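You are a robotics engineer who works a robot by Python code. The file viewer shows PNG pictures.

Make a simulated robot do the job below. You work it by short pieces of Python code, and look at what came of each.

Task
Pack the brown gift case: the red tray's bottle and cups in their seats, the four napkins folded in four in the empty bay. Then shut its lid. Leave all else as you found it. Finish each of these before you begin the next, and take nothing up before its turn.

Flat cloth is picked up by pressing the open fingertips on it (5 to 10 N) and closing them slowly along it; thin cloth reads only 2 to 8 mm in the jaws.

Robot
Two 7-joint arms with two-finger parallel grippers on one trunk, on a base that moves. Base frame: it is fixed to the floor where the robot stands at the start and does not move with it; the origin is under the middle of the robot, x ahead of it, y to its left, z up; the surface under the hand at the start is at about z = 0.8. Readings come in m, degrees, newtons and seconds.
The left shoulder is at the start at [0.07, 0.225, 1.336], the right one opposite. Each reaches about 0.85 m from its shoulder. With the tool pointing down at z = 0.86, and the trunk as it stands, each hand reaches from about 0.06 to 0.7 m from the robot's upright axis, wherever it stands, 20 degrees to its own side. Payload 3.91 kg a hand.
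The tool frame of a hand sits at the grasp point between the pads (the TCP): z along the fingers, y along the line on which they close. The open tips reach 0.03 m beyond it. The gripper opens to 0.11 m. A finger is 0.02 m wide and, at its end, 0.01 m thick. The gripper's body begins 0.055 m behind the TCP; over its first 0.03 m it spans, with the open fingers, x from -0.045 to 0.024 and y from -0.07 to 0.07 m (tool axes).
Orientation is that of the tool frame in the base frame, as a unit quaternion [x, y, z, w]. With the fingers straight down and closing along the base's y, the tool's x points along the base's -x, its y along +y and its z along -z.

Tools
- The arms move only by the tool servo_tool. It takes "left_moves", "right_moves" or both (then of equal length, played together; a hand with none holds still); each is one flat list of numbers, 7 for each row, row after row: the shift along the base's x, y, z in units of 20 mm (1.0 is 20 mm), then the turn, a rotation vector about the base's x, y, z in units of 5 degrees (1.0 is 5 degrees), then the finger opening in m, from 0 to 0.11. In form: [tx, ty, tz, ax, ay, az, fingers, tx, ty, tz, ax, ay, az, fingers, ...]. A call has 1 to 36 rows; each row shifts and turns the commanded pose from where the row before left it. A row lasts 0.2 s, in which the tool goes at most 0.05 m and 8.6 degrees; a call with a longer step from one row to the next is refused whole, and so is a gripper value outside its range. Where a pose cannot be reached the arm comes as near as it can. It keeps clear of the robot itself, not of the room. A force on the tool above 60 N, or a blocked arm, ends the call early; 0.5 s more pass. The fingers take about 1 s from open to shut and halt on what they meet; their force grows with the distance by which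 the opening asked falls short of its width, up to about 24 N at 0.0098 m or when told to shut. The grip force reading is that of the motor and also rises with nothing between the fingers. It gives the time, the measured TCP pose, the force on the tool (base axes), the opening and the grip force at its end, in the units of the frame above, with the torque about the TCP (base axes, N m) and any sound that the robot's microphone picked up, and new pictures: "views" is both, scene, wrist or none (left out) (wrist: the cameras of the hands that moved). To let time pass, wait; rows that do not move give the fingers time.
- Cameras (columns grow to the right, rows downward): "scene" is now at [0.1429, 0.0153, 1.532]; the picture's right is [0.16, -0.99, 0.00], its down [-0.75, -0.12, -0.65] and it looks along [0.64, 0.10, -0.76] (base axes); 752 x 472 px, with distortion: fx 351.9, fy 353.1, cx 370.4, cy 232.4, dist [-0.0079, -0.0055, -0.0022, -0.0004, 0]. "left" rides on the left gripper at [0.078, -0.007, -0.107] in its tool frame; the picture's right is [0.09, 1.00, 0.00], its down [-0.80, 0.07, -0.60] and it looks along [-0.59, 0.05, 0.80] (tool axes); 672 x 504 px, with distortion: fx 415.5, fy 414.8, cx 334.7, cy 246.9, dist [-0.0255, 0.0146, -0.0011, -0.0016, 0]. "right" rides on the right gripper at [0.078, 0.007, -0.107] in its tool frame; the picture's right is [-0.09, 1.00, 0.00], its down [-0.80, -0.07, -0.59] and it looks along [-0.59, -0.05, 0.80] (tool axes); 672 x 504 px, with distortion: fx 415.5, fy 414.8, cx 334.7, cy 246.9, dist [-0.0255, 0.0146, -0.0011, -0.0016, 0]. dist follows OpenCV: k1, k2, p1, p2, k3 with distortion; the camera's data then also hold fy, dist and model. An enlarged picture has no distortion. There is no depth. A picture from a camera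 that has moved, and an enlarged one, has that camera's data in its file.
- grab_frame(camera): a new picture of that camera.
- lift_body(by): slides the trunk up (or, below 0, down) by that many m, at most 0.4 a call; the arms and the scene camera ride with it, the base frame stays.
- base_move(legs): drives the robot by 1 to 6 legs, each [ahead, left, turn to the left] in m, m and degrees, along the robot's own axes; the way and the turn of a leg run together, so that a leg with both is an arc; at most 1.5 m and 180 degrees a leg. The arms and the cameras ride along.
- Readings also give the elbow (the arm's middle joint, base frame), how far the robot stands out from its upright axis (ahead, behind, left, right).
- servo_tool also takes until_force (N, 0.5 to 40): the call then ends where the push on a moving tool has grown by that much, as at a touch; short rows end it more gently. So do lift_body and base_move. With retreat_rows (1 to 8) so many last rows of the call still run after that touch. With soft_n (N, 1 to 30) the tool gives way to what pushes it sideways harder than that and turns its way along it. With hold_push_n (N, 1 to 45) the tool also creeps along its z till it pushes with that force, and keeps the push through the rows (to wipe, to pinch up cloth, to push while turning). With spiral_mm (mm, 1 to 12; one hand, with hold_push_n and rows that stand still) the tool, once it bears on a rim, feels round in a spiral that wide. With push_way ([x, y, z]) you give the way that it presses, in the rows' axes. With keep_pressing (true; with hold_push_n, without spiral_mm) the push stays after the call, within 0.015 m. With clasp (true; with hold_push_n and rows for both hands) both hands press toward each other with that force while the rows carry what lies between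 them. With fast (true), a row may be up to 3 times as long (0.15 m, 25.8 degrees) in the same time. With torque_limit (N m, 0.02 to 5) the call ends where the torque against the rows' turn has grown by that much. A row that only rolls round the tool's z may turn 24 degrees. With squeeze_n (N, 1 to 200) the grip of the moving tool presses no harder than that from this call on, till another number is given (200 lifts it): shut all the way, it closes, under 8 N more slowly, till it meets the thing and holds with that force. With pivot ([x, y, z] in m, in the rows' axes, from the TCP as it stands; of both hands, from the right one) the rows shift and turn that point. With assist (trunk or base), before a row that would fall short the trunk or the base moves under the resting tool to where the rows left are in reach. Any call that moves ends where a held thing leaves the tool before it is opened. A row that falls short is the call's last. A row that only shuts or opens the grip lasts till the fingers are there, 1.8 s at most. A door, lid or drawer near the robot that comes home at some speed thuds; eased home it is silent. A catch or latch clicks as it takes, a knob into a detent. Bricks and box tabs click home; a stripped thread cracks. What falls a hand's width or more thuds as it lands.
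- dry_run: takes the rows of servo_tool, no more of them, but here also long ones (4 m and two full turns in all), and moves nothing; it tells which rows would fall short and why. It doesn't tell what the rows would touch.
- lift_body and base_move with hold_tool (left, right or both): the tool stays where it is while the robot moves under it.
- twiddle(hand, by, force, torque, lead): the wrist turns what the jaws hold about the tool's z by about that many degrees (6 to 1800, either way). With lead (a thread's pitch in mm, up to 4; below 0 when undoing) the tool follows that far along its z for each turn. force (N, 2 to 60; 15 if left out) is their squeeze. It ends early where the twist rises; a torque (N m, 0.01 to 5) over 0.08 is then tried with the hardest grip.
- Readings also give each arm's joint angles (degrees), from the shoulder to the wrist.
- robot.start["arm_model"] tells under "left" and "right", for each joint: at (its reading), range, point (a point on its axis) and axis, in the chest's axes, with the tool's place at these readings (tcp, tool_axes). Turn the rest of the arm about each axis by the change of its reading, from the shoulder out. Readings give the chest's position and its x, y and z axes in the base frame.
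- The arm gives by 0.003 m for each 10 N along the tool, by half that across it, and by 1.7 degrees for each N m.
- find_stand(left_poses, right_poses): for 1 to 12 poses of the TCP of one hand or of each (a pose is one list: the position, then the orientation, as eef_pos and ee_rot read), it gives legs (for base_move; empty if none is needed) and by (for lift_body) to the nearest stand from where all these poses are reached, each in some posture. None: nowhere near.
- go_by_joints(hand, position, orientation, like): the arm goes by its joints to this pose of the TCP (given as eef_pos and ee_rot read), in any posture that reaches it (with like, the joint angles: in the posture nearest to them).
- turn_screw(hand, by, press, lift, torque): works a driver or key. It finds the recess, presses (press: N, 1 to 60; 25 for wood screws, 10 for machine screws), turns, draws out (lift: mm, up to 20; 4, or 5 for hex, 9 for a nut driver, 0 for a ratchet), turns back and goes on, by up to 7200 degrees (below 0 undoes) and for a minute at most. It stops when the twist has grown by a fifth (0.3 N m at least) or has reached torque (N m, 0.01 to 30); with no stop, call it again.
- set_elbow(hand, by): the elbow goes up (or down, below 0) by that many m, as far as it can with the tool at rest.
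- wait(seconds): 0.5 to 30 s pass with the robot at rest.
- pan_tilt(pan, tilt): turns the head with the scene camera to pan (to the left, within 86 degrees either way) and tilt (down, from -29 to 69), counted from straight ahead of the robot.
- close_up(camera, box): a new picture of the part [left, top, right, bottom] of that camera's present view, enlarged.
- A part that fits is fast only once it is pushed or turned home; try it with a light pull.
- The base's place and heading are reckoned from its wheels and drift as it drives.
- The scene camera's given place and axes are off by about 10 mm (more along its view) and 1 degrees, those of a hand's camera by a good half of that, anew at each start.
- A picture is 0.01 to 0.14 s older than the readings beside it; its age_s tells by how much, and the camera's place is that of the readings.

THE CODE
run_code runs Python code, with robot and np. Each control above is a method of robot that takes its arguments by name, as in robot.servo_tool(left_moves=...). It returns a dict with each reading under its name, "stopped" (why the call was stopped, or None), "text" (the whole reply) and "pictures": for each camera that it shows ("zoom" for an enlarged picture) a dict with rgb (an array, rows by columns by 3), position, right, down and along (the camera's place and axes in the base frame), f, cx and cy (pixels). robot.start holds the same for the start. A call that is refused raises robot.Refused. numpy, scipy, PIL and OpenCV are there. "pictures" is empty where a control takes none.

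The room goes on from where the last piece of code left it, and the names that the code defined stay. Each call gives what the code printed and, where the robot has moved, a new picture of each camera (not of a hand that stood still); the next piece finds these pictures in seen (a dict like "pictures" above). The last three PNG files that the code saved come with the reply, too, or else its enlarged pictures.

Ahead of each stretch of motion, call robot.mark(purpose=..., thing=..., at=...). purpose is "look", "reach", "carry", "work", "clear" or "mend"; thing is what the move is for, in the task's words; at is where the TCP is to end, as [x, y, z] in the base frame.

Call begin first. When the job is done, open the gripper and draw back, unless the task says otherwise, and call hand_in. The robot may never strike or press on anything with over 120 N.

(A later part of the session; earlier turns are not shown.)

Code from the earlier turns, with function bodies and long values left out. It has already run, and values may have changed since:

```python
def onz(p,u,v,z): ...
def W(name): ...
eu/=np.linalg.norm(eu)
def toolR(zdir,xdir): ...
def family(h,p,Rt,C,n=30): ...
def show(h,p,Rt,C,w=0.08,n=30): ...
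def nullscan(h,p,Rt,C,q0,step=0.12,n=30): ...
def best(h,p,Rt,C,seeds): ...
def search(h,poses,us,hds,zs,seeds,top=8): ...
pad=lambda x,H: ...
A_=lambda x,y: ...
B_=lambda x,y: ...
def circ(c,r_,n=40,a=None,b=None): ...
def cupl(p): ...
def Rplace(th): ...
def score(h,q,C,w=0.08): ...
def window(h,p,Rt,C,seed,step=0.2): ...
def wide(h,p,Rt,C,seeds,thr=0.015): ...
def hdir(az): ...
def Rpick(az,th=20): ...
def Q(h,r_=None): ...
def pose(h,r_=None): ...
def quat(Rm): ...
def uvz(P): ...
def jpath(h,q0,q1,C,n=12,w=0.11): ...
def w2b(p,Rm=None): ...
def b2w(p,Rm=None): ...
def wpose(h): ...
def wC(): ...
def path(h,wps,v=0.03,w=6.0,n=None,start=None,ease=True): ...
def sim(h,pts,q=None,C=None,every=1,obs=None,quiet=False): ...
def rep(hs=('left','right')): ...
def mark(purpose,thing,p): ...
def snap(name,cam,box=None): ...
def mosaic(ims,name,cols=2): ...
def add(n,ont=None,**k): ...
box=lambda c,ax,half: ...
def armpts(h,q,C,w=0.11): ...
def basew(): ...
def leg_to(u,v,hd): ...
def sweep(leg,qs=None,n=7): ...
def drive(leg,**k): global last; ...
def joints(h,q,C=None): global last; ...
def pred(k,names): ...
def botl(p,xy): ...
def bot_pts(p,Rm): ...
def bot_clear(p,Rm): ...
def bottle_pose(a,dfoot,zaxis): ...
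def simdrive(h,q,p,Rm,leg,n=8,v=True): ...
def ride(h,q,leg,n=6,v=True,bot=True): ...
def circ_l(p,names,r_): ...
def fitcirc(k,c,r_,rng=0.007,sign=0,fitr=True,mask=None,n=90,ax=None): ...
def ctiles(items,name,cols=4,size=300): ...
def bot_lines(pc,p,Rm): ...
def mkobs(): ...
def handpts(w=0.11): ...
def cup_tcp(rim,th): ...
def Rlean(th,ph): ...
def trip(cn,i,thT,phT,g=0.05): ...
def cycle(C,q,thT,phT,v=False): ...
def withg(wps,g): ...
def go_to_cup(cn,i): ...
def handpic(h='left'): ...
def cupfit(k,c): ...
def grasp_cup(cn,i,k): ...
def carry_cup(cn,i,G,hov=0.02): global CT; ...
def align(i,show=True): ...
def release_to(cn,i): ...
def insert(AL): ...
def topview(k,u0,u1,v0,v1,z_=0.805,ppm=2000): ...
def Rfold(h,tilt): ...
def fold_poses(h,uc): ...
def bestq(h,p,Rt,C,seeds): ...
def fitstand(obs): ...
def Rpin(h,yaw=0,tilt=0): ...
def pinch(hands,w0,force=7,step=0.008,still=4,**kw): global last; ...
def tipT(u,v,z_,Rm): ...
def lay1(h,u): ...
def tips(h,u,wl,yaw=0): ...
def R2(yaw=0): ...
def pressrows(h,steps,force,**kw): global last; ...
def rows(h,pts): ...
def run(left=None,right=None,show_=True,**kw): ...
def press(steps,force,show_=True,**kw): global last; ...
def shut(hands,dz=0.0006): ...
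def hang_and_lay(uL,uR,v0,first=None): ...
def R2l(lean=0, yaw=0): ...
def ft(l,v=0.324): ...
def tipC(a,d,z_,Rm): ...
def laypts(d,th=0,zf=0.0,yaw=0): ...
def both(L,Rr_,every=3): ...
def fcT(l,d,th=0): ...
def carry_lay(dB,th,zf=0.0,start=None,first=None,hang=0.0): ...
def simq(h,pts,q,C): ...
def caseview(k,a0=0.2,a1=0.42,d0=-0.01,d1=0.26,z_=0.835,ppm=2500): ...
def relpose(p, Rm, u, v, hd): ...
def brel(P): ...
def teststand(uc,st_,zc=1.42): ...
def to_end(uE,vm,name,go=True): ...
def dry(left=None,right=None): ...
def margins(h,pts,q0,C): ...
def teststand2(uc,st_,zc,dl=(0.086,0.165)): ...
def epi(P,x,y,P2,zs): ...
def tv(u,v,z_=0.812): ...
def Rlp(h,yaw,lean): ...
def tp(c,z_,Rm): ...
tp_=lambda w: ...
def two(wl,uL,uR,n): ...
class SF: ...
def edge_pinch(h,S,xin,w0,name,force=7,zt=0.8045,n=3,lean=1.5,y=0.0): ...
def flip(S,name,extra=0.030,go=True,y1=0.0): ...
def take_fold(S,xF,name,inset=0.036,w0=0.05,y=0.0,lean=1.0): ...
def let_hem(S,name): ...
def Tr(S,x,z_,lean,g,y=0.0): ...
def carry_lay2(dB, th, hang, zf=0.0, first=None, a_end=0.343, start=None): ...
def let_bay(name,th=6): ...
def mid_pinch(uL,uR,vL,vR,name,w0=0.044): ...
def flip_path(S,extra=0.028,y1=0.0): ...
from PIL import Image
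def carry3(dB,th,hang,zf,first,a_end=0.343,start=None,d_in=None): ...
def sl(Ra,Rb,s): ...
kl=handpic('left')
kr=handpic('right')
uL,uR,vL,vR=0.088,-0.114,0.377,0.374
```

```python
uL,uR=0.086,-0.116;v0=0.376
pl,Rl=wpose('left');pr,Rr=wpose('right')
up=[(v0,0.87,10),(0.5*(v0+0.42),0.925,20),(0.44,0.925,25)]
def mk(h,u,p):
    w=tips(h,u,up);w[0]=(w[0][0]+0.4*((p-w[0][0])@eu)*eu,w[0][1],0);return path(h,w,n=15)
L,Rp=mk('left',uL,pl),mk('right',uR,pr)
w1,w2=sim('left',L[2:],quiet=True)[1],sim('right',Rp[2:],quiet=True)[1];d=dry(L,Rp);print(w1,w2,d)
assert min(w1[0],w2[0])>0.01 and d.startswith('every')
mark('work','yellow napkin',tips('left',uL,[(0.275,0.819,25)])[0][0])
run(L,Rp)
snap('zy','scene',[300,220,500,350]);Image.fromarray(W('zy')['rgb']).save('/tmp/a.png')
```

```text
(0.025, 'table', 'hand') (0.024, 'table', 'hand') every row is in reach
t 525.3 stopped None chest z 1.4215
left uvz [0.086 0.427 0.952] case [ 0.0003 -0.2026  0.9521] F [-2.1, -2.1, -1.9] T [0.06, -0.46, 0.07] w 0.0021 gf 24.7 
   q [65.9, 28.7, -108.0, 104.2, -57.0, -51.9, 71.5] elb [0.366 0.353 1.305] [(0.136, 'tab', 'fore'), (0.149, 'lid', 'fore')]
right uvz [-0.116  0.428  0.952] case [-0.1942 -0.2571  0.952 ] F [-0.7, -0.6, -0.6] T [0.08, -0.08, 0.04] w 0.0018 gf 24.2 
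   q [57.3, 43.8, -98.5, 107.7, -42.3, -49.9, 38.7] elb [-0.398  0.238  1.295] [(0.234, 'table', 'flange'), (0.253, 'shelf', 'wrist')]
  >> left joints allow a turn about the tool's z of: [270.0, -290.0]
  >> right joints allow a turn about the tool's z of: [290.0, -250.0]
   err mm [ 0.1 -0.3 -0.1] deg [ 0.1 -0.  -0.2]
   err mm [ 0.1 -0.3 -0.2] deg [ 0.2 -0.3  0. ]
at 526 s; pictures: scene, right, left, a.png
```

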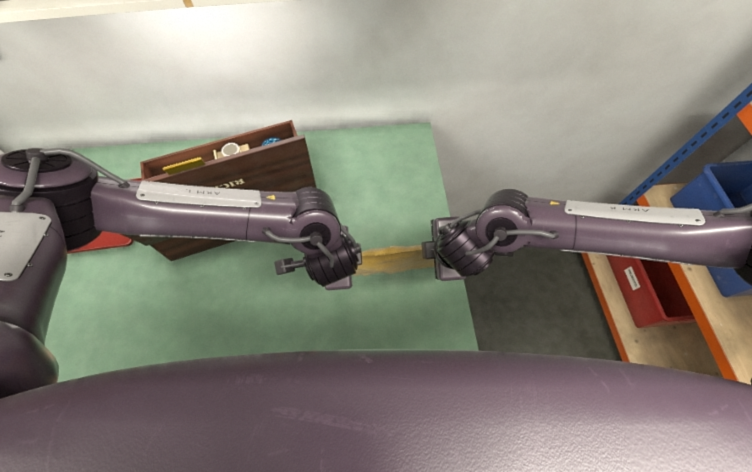

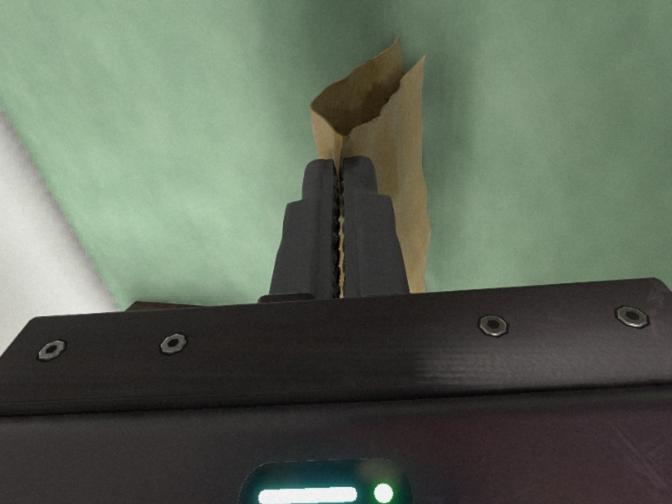

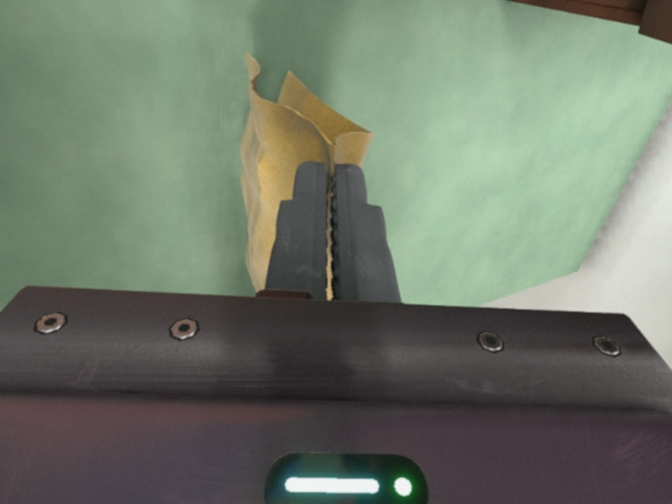

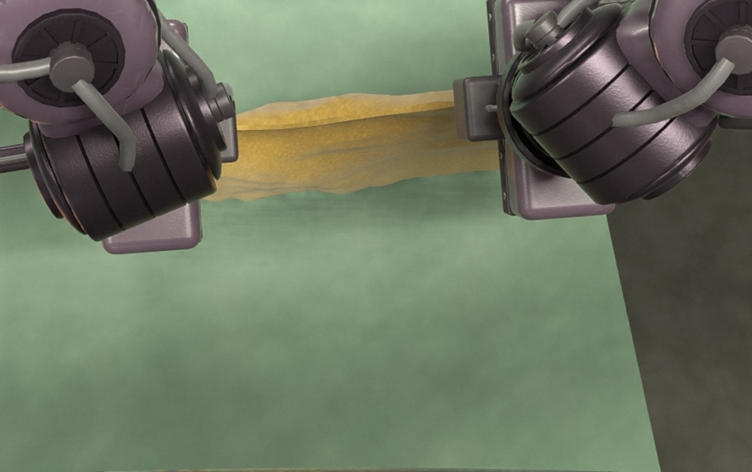

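```python
dn=[(0.415,0.898,25),(0.365,0.876,25),(0.317,0.850,25),(0.275,0.819,25)]
L=path('left',tips('left',uL,dn),n=17);Rp=path('right',tips('right',uR,dn),n=17);d=dry(L,Rp);print(d)
assert d.startswith('every')
run(L,Rp)
kl=handpic('left');kr=handpic('right');snap('zy','scene',[300,240,500,370])
mosaic([topview(kl,0.0,0.16,0.21,0.45,ppm=2400),topview(kr,-0.19,-0.03,0.21,0.45,ppm=2400),topview('zy',-0.19,0.16,0.21,0.45,ppm=2400)],'/tmp/a.png',cols=2)
```

```text
every row is in reach
t 529.8 stopped None chest z 1.4216
left uvz [0.086 0.262 0.846] case [ 0.0453 -0.3617  0.8461] F [-1.0, -2.7, -1.8] T [0.09, -0.14, 0.1] w 0.0021 gf 24.5 
   q [52.4, 18.3, -128.8, 101.1, -34.0, -68.3, 73.4] elb [0.32  0.325 1.235] [(0.13, 'table', 'flange'), (0.136, 'tab', 'upper')]
right uvz [-0.116  0.263  0.846] case [-0.1498 -0.4161  0.8464] F [1.8, 3.1, 0.2] T [-0.24, 0.14, -0.03] w 0.0018 gf 23.6 
   q [49.1, 39.9, -131.2, 107.2, 11.0, -59.8, 16.6] elb [-0.384  0.22   1.255] [(0.129, 'table', 'flange'), (0.384, 'shelf', 'upper')]
  >> left joints allow a turn about the tool's z of: [280.0, -270.0]
  >> right joints allow a turn about the tool's z of: [270.0, -220.0]
   err mm [-0.2  0.1 -0.1] deg [0.2 0.2 0.3]
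   err mm [ 0.  -0.5  0.2] deg [0. 0. 0.]
cell 840 576
at 530 s; pictures: scene, right, left, a.png
```

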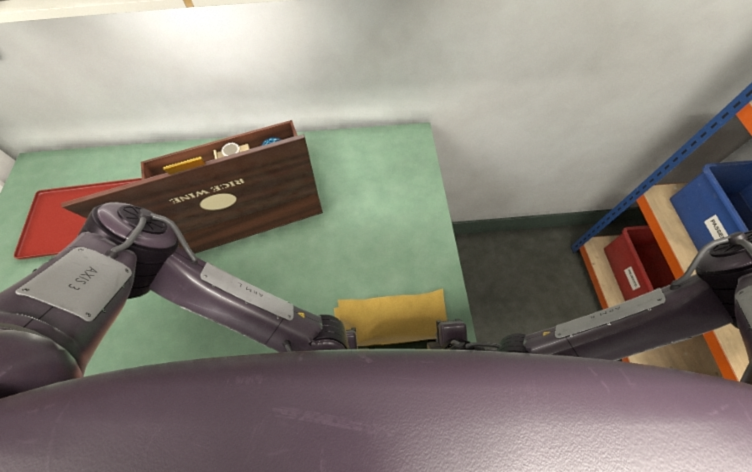

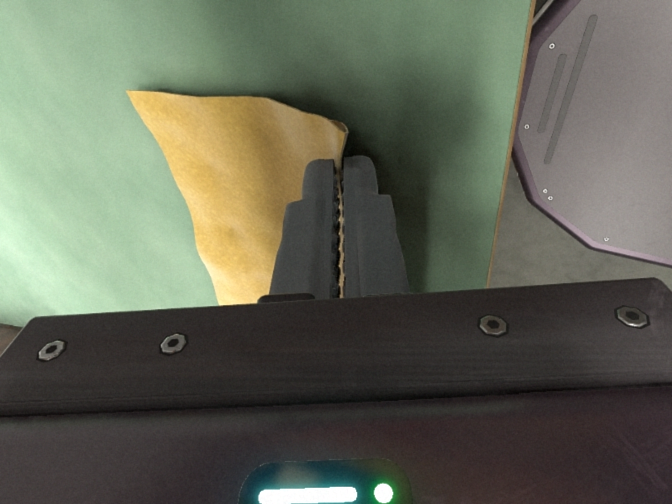

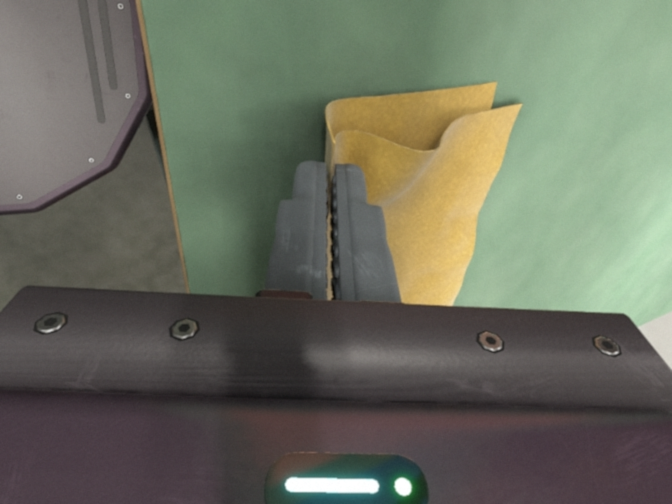

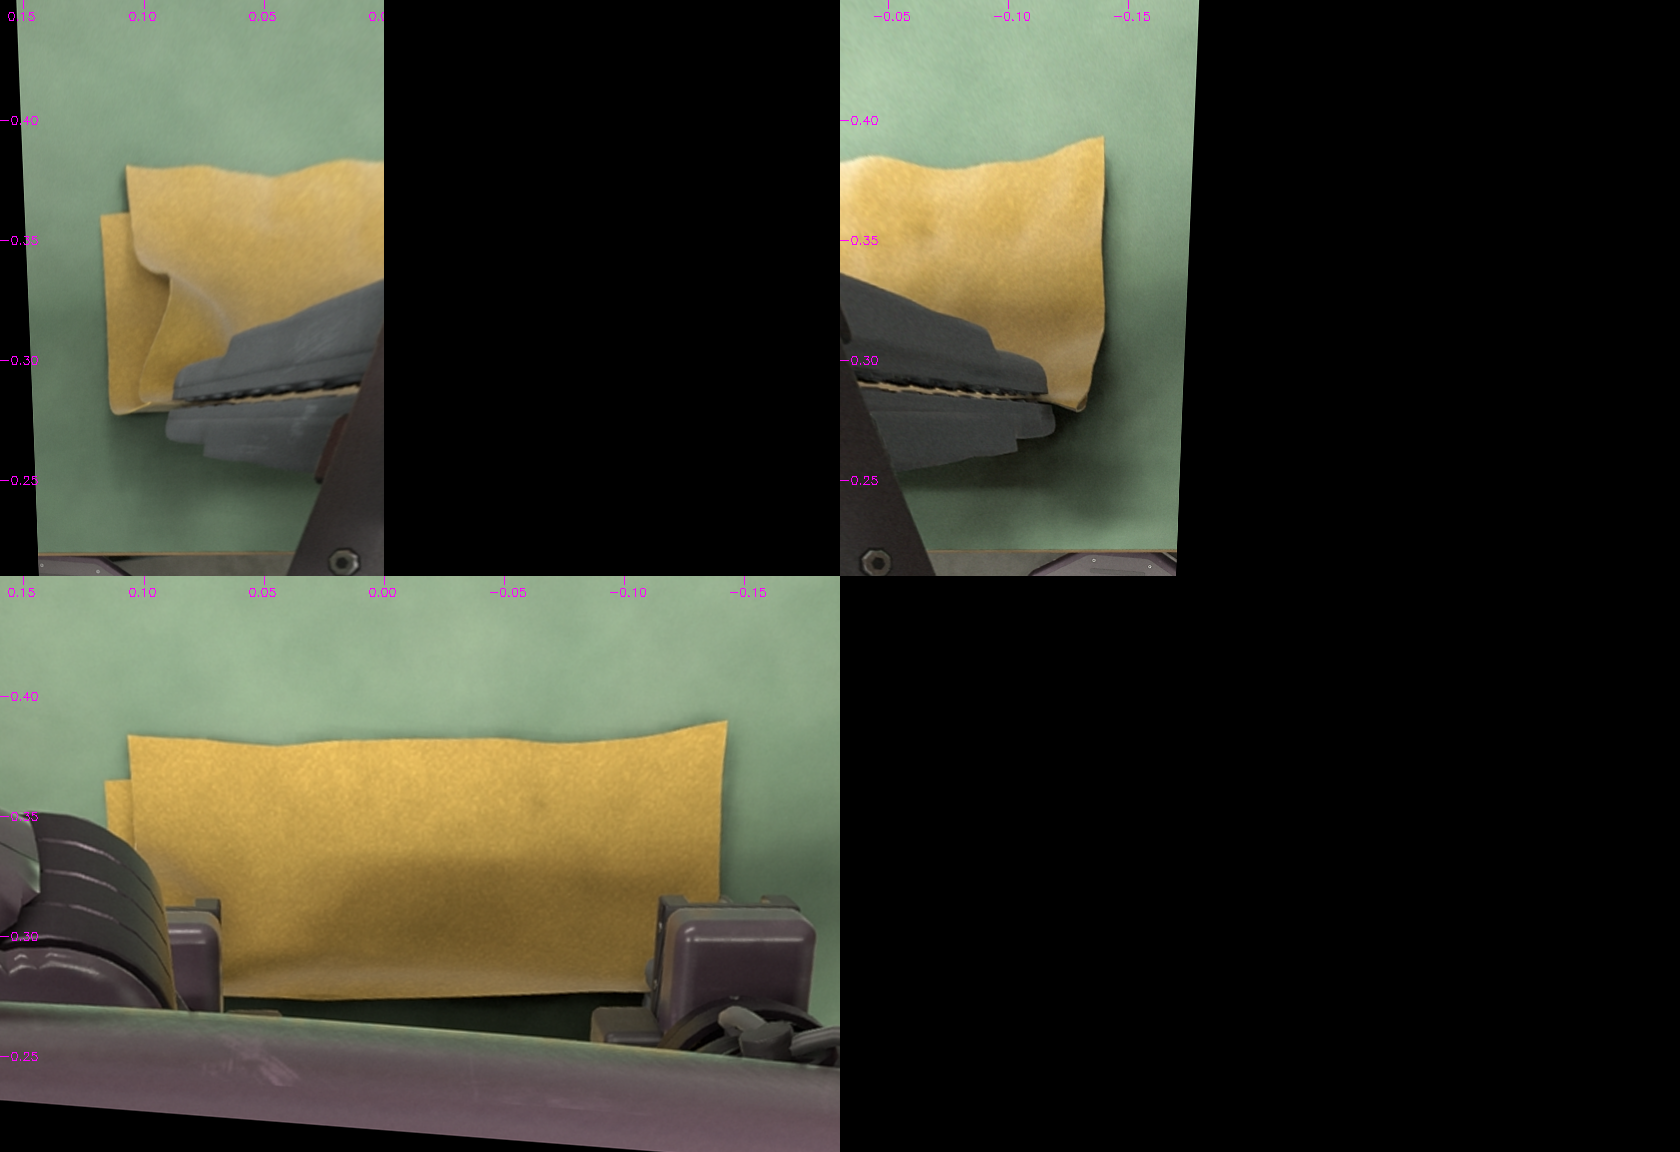

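```python
to_end(0.112,0.318,'yellow napkin')
kl=handpic('left');kr=handpic('right');snap('zy','scene',[300,240,500,370])
mosaic([topview(kr,0.0,0.17,0.21,0.45,ppm=2400),topview('zy',-0.19,0.16,0.21,0.45,ppm=2400)],'/tmp/a.png',cols=2)
```

```text
0.1026572249931095 every row is in reach (np.float64(0.0), (0.119, 'lid', 'wrist'), (0.041, 'table', 'hand'), array([  49,   23, -146,  108,  -43,  -74,  -51]), array([  89,   67, -122,  122,  -26,  -12,   74])) (np.float64(0.0), (0.139, 'table', 'flange'), (0.01, 'table', 'hand'), array([  48,   -8, -134,   63,  -65,  -64,  -23]), array([  55,   45, -102,  118,   14,  -28,   18]))
t 535.5 stopped None chest z 1.4221
left uvz [0.308 0.32  0.92 ] case [ 0.243  -0.246   0.9203] F [-0.6, -0.2, -0.9] T [-0.01, -0.14, -0.02] w 0.0441 gf 0.1 
   q [71.4, 73.5, -124.0, 113.7, -36.0, -15.0, -56.3] elb [0.533 0.212 1.379] [(0.12, 'lid', 'wrist'), (0.126, 'tab', 'wrist')]
right uvz [0.103 0.318 0.845] case [ 0.0467 -0.3032  0.8447] F [-1.2, -0.8, 0.4] T [0.14, -0.1, -0.05] w 0.0455 gf 0.1 
   q [49.5, -5.8, -105.8, 64.8, -63.0, -32.5, -25.5] elb [-0.158  0.287  1.226] [(0.14, 'table', 'flange'), (0.176, 'lid', 'wrist')]
  >> left joints allow a turn about the tool's z of: [120.0, -230.0]
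  >> right joints allow a turn about the tool's z of: [330.0, -120.0]
   err mm [0.6 1.5 0.3] deg [-0.2  0.3 -0.2]
   err mm [-0.2 -0.5 -0.3] deg [-0.2 -0.1 -0.1]
cell 840 576
at 536 s; pictures: scene, right, left, a.png
```

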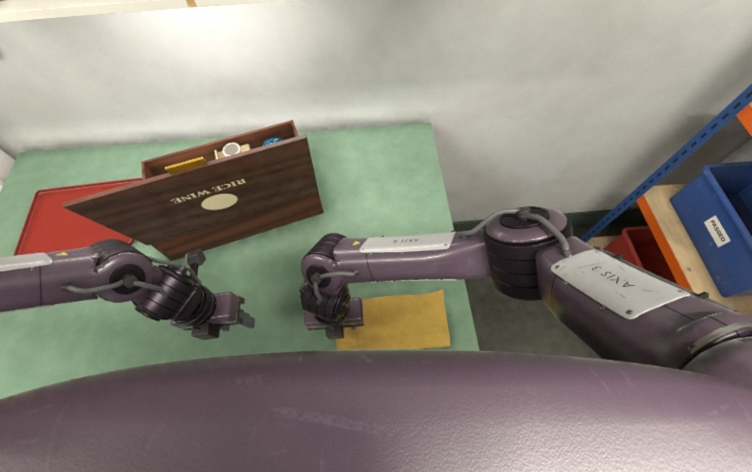

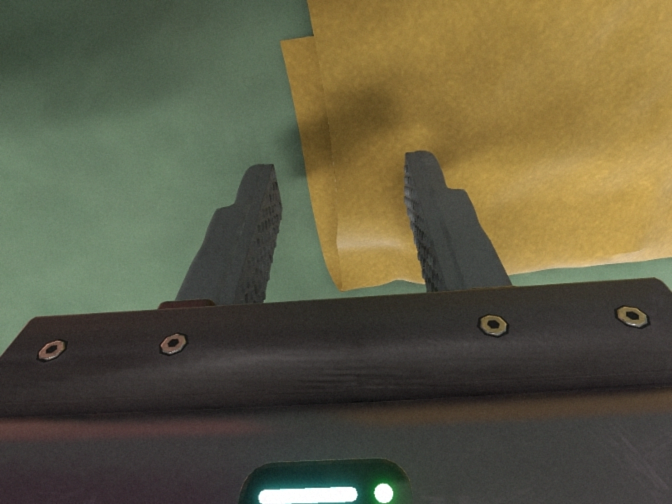

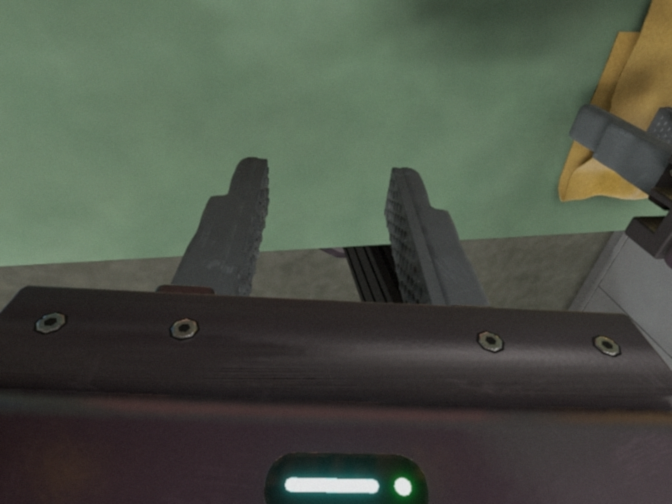

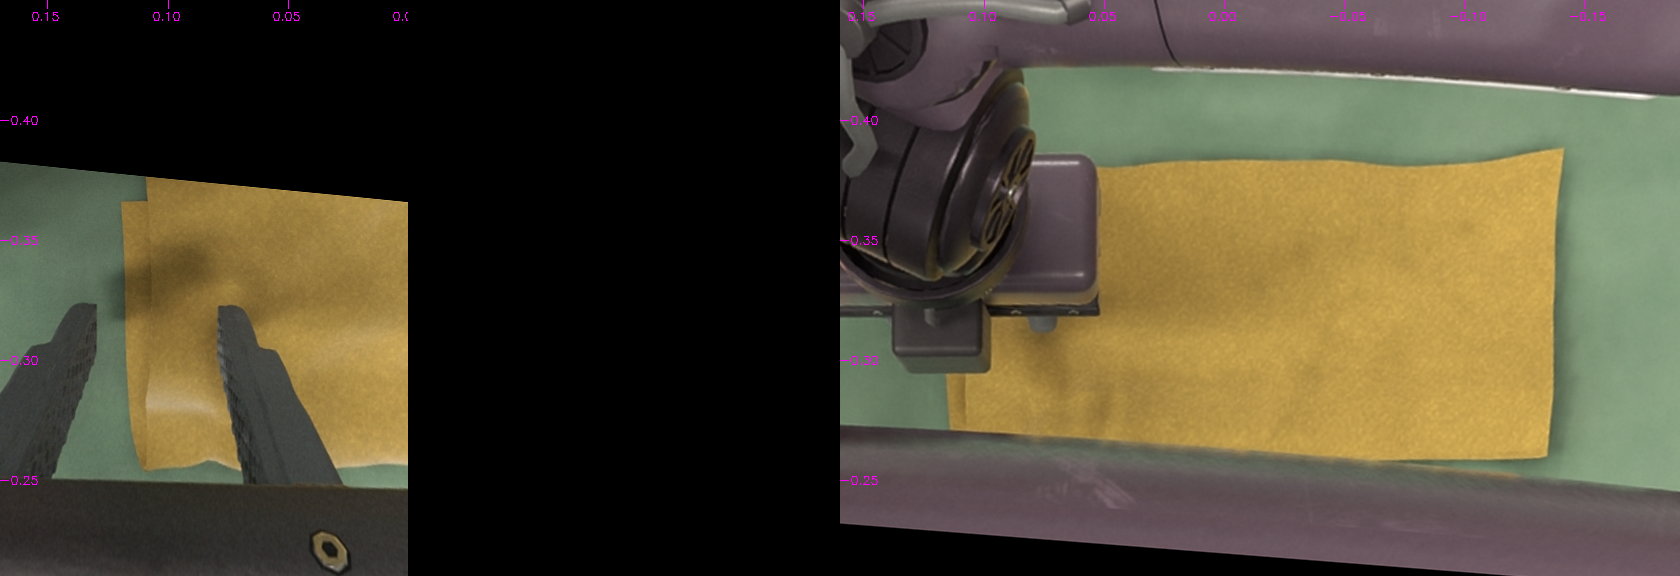

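```python
S=SF((0.111,0.318),(-0.137,0.322));print(S.len,S.yaw)
k1=edge_pinch('right',S,xin=S.len-0.035,w0=0.05,name='yellow napkin')
kr=handpic('right');snap('z1','right',[200,0,480,320]);kl=handpic('left');snap('z2','left',[500,0,672,230])
mosaic([W(k1),W('z1'),W('z2')],'/tmp/a.png')
```

```text
0.24803225596683995 0.9240453527727012
t 541.3 stopped None chest z 1.4221
right uvz [0.084 0.318 0.832] case [ 0.0286 -0.3082  0.8316] F [1.0, -1.3, 1.7] T [-0.03, 0.25, -0.04] w 0.0024 gf 23.6 
   q [49.3, -3.1, -107.4, 66.0, -60.2, -32.2, -28.1] elb [-0.172  0.287  1.223] [(0.127, 'table', 'flange'), (0.185, 'lid', 'wrist')]
  >> right joints allow a turn about the tool's z of: [330.0, -130.0]
   err mm [-0.2 -1.3 -0.1] deg [-0.3 -0.2  0. ]
cell 672 506
at 541 s; pictures: scene, right, a.png
```

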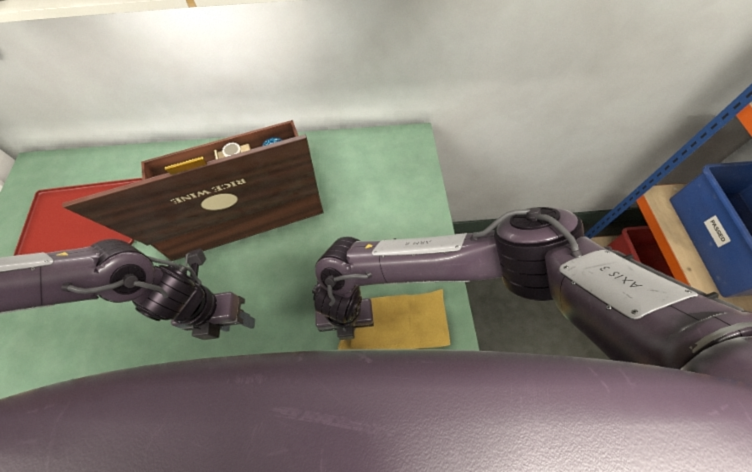

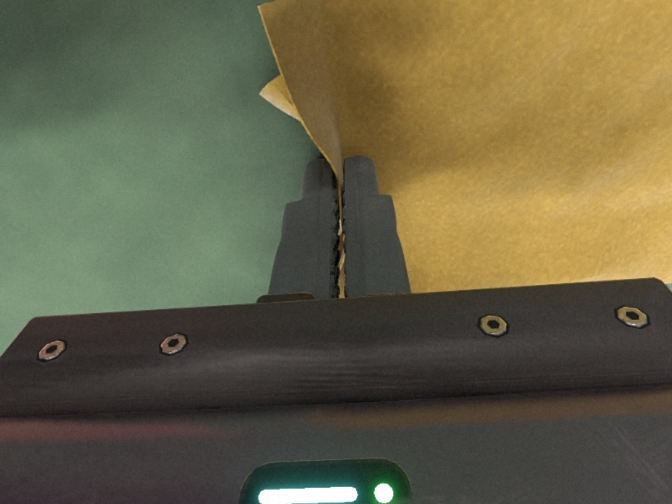

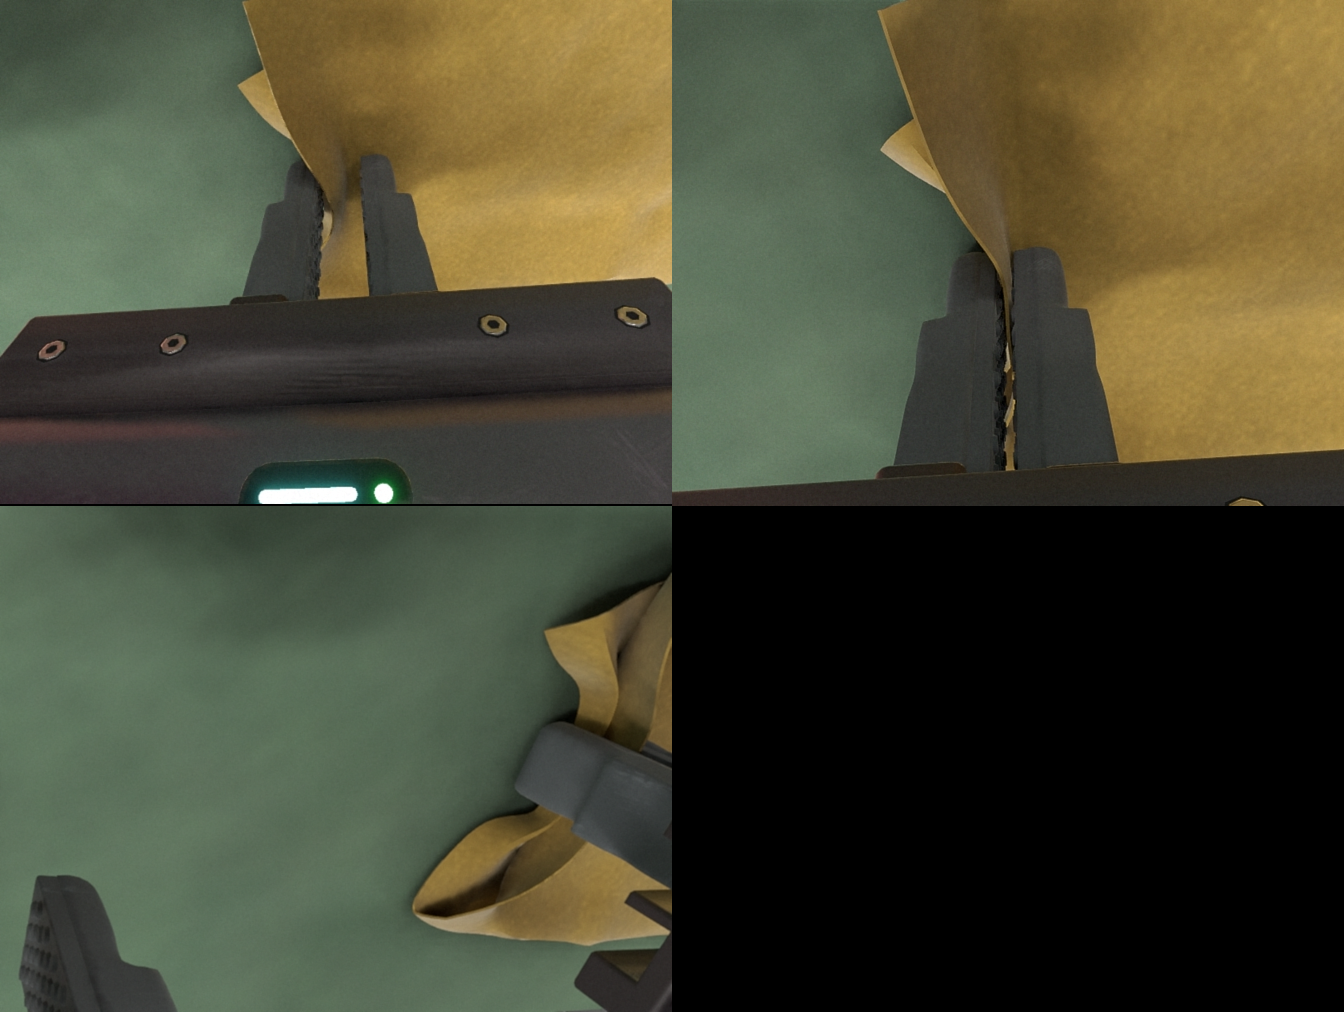

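```python
FP=flip_path(S,extra=0.028)
mark('work','yellow napkin',FP[-1][0])
run(None,FP)
kl=handpic('left');kr=handpic('right');snap('zy','scene',[300,240,500,370])
mosaic([W(kl),topview('zy',-0.19,0.10,0.21,0.45,ppm=2400)],'/tmp/a.png',cols=2)
```

```text
0.221 (np.float64(0.0), (0.098, 'table', 'flange'), (0.017, 'table', 'hand'), array([  44,    3, -107,   74,  -59,  -31,  -70]), array([  55,   51, -104,  102,  -17,   29,  -28])) every row is in reach
t 545.7 stopped None chest z 1.4221
right uvz [-0.132  0.322  0.847] case [-0.1809 -0.3629  0.8466] F [0.1, 1.5, 1.1] T [-0.04, -0.18, -0.02] w 0.0024 gf 24.2 
   q [43.3, 50.1, -104.9, 80.5, -17.8, 27.4, -70.8] elb [-0.418  0.182  1.268] [(0.099, 'table', 'flange'), (0.389, 'shelf', 'fore')]
  >> right joints allow a turn about the tool's z of: [290.0, -120.0]
   err mm [ 0.2 -0.2  0.3] deg [-0.2 -0.   0.2]
cell 696 576
at 546 s; pictures: scene, right, a.png
```

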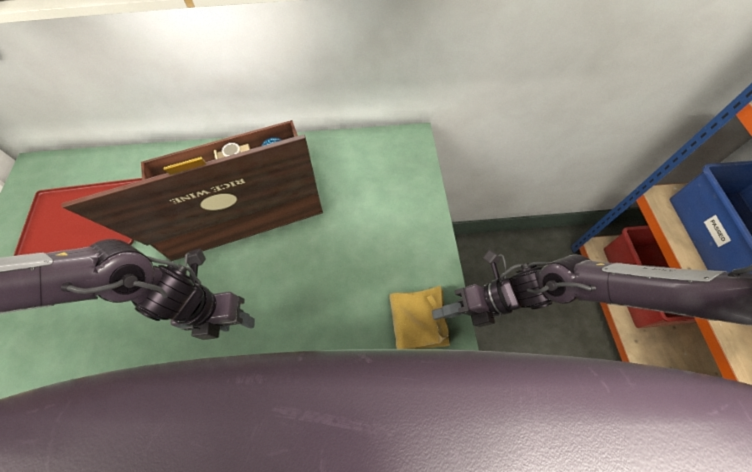

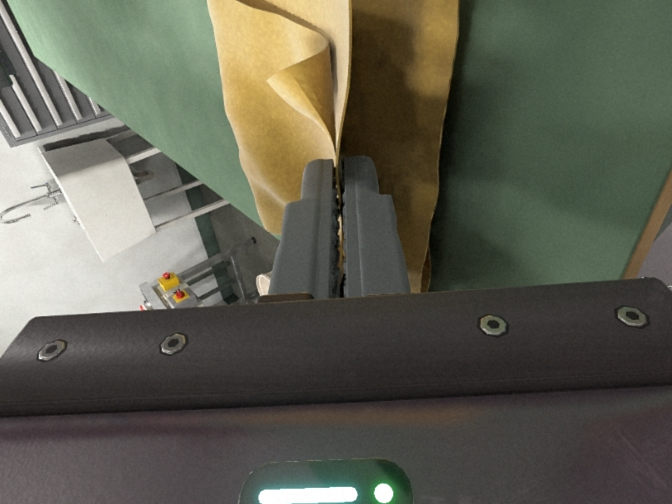

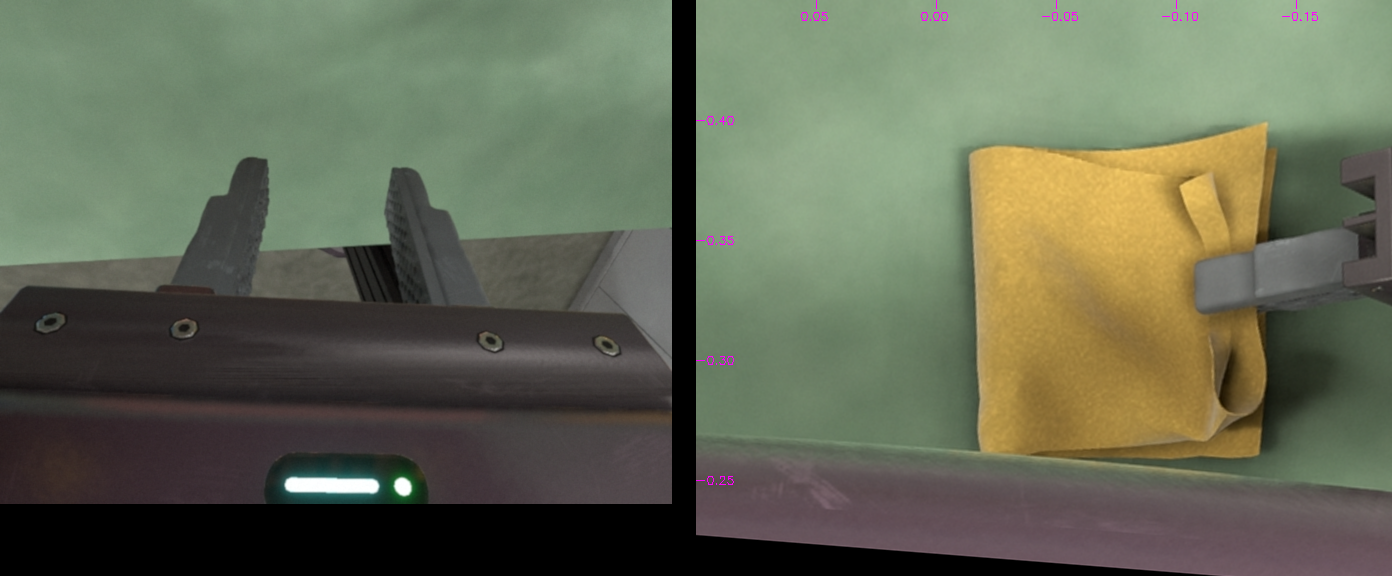

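```python
k0,k1=take_fold(S,0.119,'yellow napkin',inset=0.037,y=0.002)
kl=handpic('left');kr=handpic('right')
mosaic([W(k0),W(k1),W(kl),W(kr)],'/tmp/a.png')
```

```text
0.0315578909434661 every row is in reach (np.float64(0.0), (0.118, 'lid', 'wrist'), (0.003, 'table', 'hand'), array([  56,    1, -123,   72,  -61,  -28,  -54]), array([  71,   71, -110,  114,  -36,  -16,   -8]))
t 557.1 stopped None chest z 1.4218
left uvz [-0.048  0.324  0.836] case [-0.1004 -0.3388  0.8359] F [1.4, -0.9, 0.7] T [-0.01, 0.15, -0.05] w 0.0049 gf 5.9 
   q [54.7, -2.1, -112.9, 68.6, -56.2, -25.6, -14.5] elb [0.211 0.334 1.243] [(0.132, 'table', 'flange'), (0.158, 'tab', 'upper')]
  >> left joints allow a turn about the tool's z of: [180.0, -320.0]
   err mm [ 0.3 -1.1  1.9] deg [-0.  -0.1  0.1]
cell 672 504
at 557 s; pictures: scene, left, a.png
```

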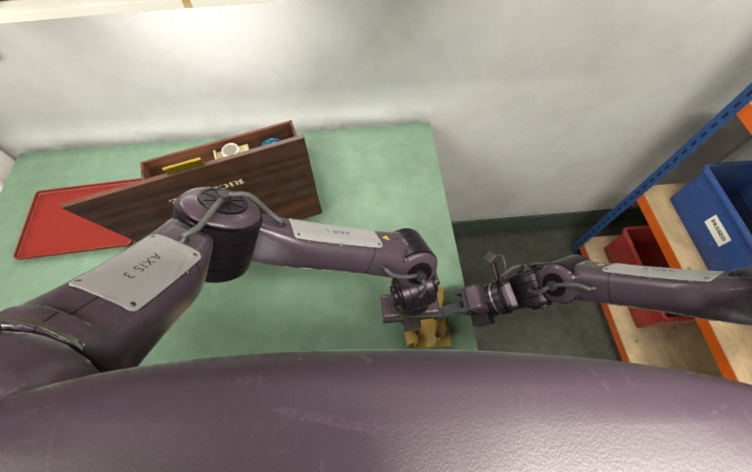

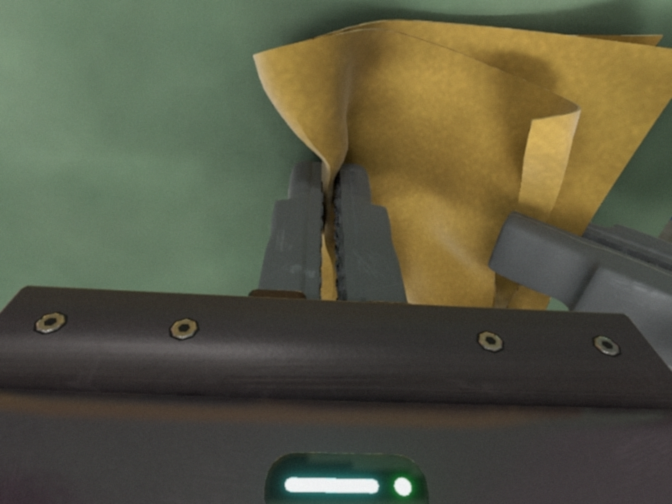

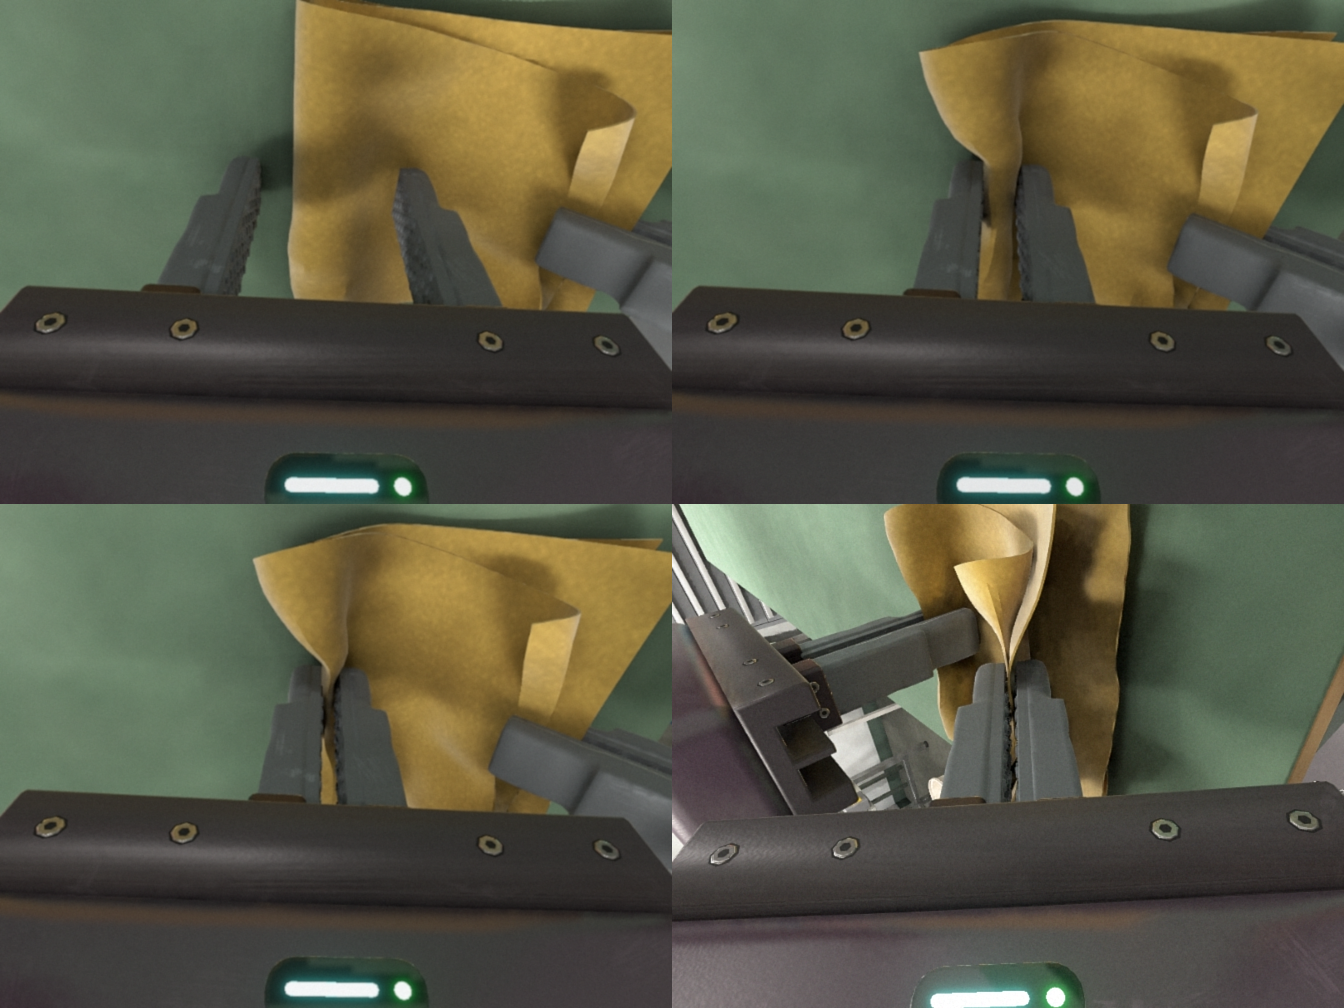

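```python
let_hem(S,'yellow napkin')
kl=handpic('left');kr=handpic('right');snap('zy','scene',[370,260,490,360])
mosaic([W(kl),W(kr),W('zy')],'/tmp/a.png')
```

```text
(np.float64(0.0), (0.1, 'table', 'flange'), (0.009, 'table', 'hand'), array([  44,   50, -106,   77,  -21,   27,  -74]), array([  47,   57, -105,   80,  -18,   35,  -70])) every row is in reach
t 560.2 stopped None chest z 1.4218
right uvz [-0.202  0.323  0.866] case [-0.2483 -0.3813  0.8661] F [-1.2, 2.1, 0.2] T [0.14, -0.27, -0.32] w 0.0136 gf 0.0 
   q [46.6, 57.6, -105.8, 80.7, -21.5, 34.2, -74.1] elb [-0.442  0.167  1.297] [(0.15, 'table', 'flange'), (0.395, 'shelf', 'wrist')]
  >> right joints allow a turn about the tool's z of: [280.0, -120.0]
   err mm [ 0.2  1.7 -0. ] deg [ 0.   0.3 -0. ]
cell 752 504
at 560 s; pictures: scene, right, a.png
```

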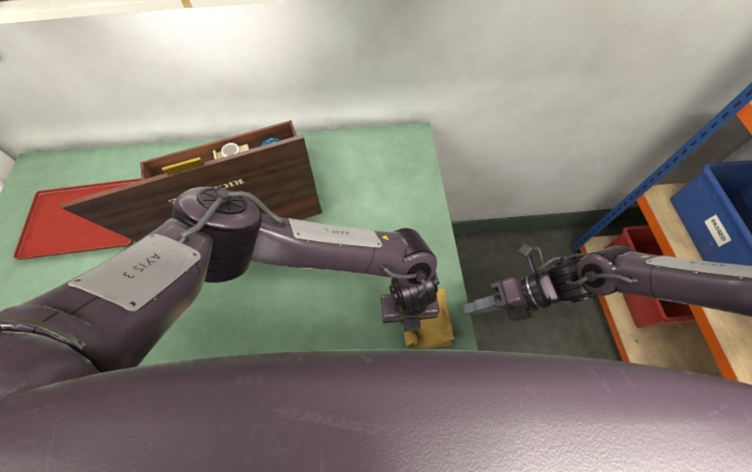

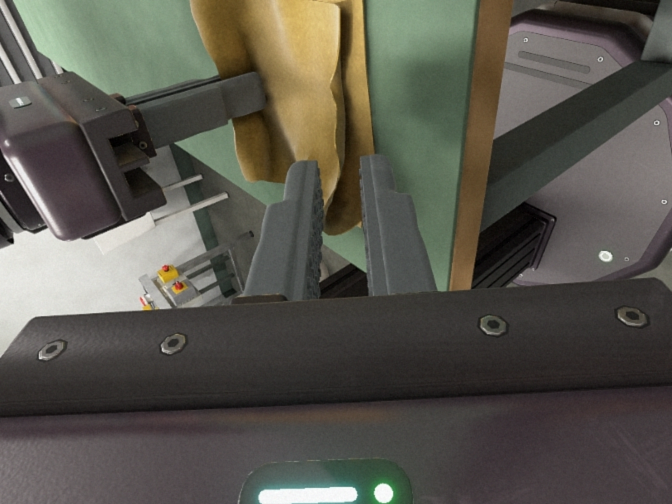

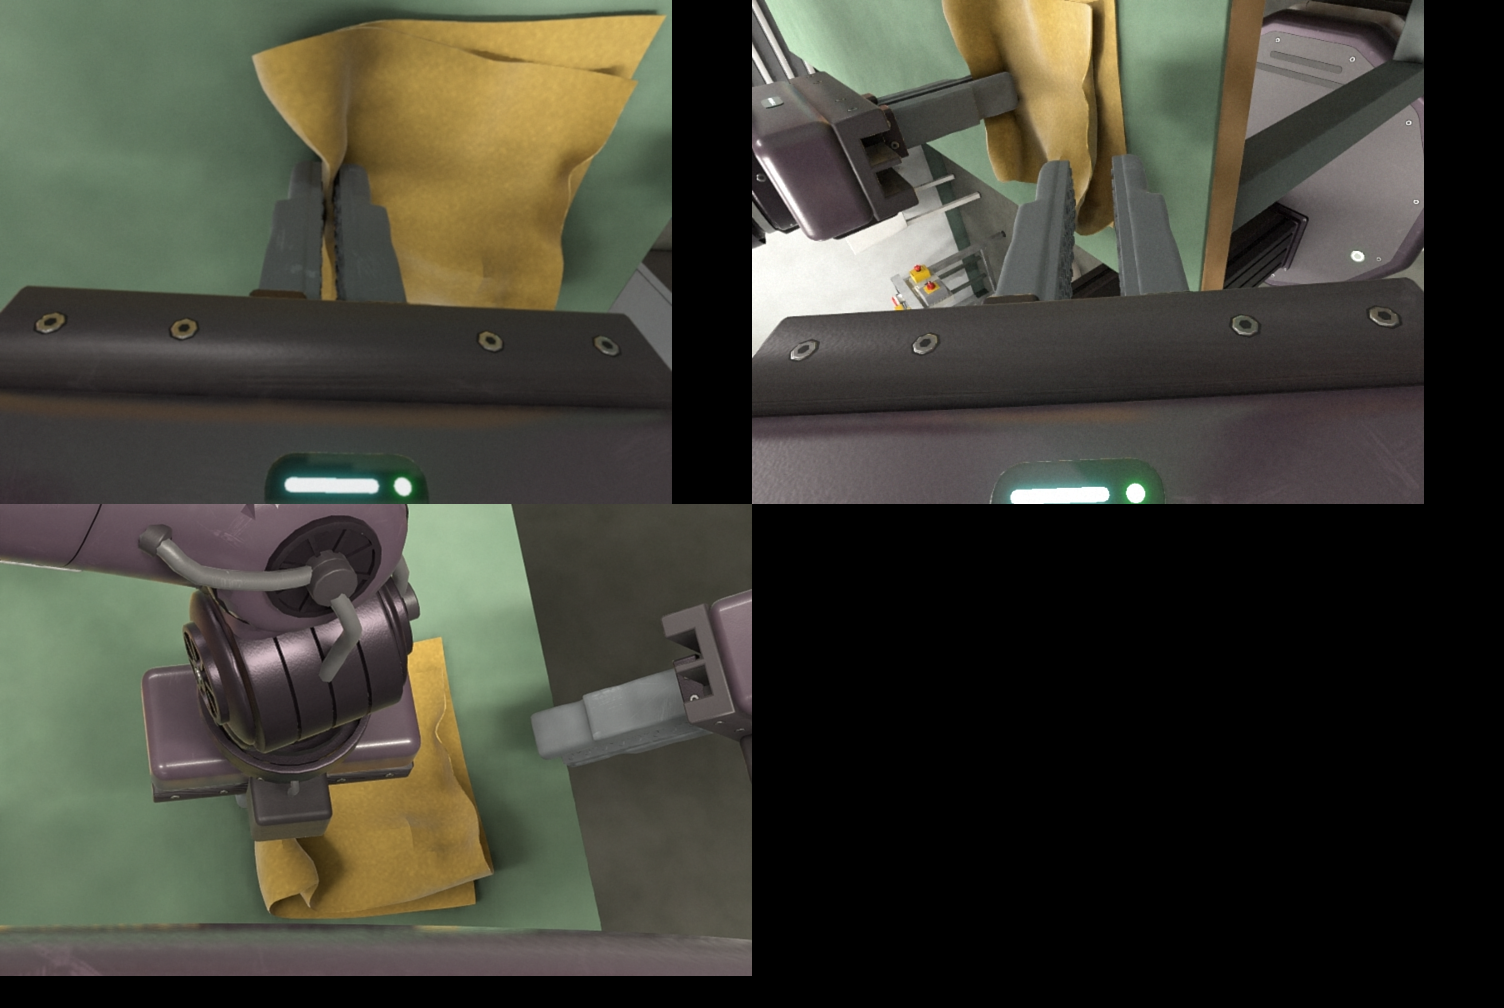

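```python
pl,Rl=wpose('left');print(uvz(pl+0.03*Rl[:,2]))
L=path('left',ft([(-0.049,0.826,8),(-0.053,0.858,22),(-0.053,0.885,33)],v=0.324),v=0.012,w=3.5)
print(len(L),dry(L),simq('left',L,Q('left'),wC())[1:],both(L,None,0))
mark('carry','yellow napkin',L[-1][0])
run(L,None)
kl=handpic('left');kr=handpic('right');snap('zy','scene',[370,260,490,360])
mosaic([W(kl),W(kr),W('zy')],'/tmp/a.png')
```

```text
[-0.048  0.323  0.806]
12 every row is in reach (np.float64(0.0), (0.13, 'tab', 'upper'), (0.005, 'table', 'hand'), array([  55,   -1, -114,   70,  -55,  -25,  -33]), array([  59,   28, -112,   99,  -22,  -18,  -16])) 0.0796644029118987
t 563.8 stopped None chest z 1.4218
left uvz [-0.035  0.325  0.909] case [-0.0883 -0.3344  0.9091] F [-1.2, -1.7, -2.7] T [0.09, -0.19, 0.05] w 0.0024 gf 23.9 
   q [57.9, 28.0, -113.4, 99.2, -21.0, -18.5, -34.2] elb [0.365 0.334 1.27 ] [(0.138, 'tab', 'fore'), (0.149, 'lid', 'upper')]
  >> left joints allow a turn about the tool's z of: [160.0, -290.0]
   err mm [ 1.   1.1 -1.1] deg [-0.5 -0.1  0.3]
cell 752 504
at 564 s; pictures: scene, left, a.png
```

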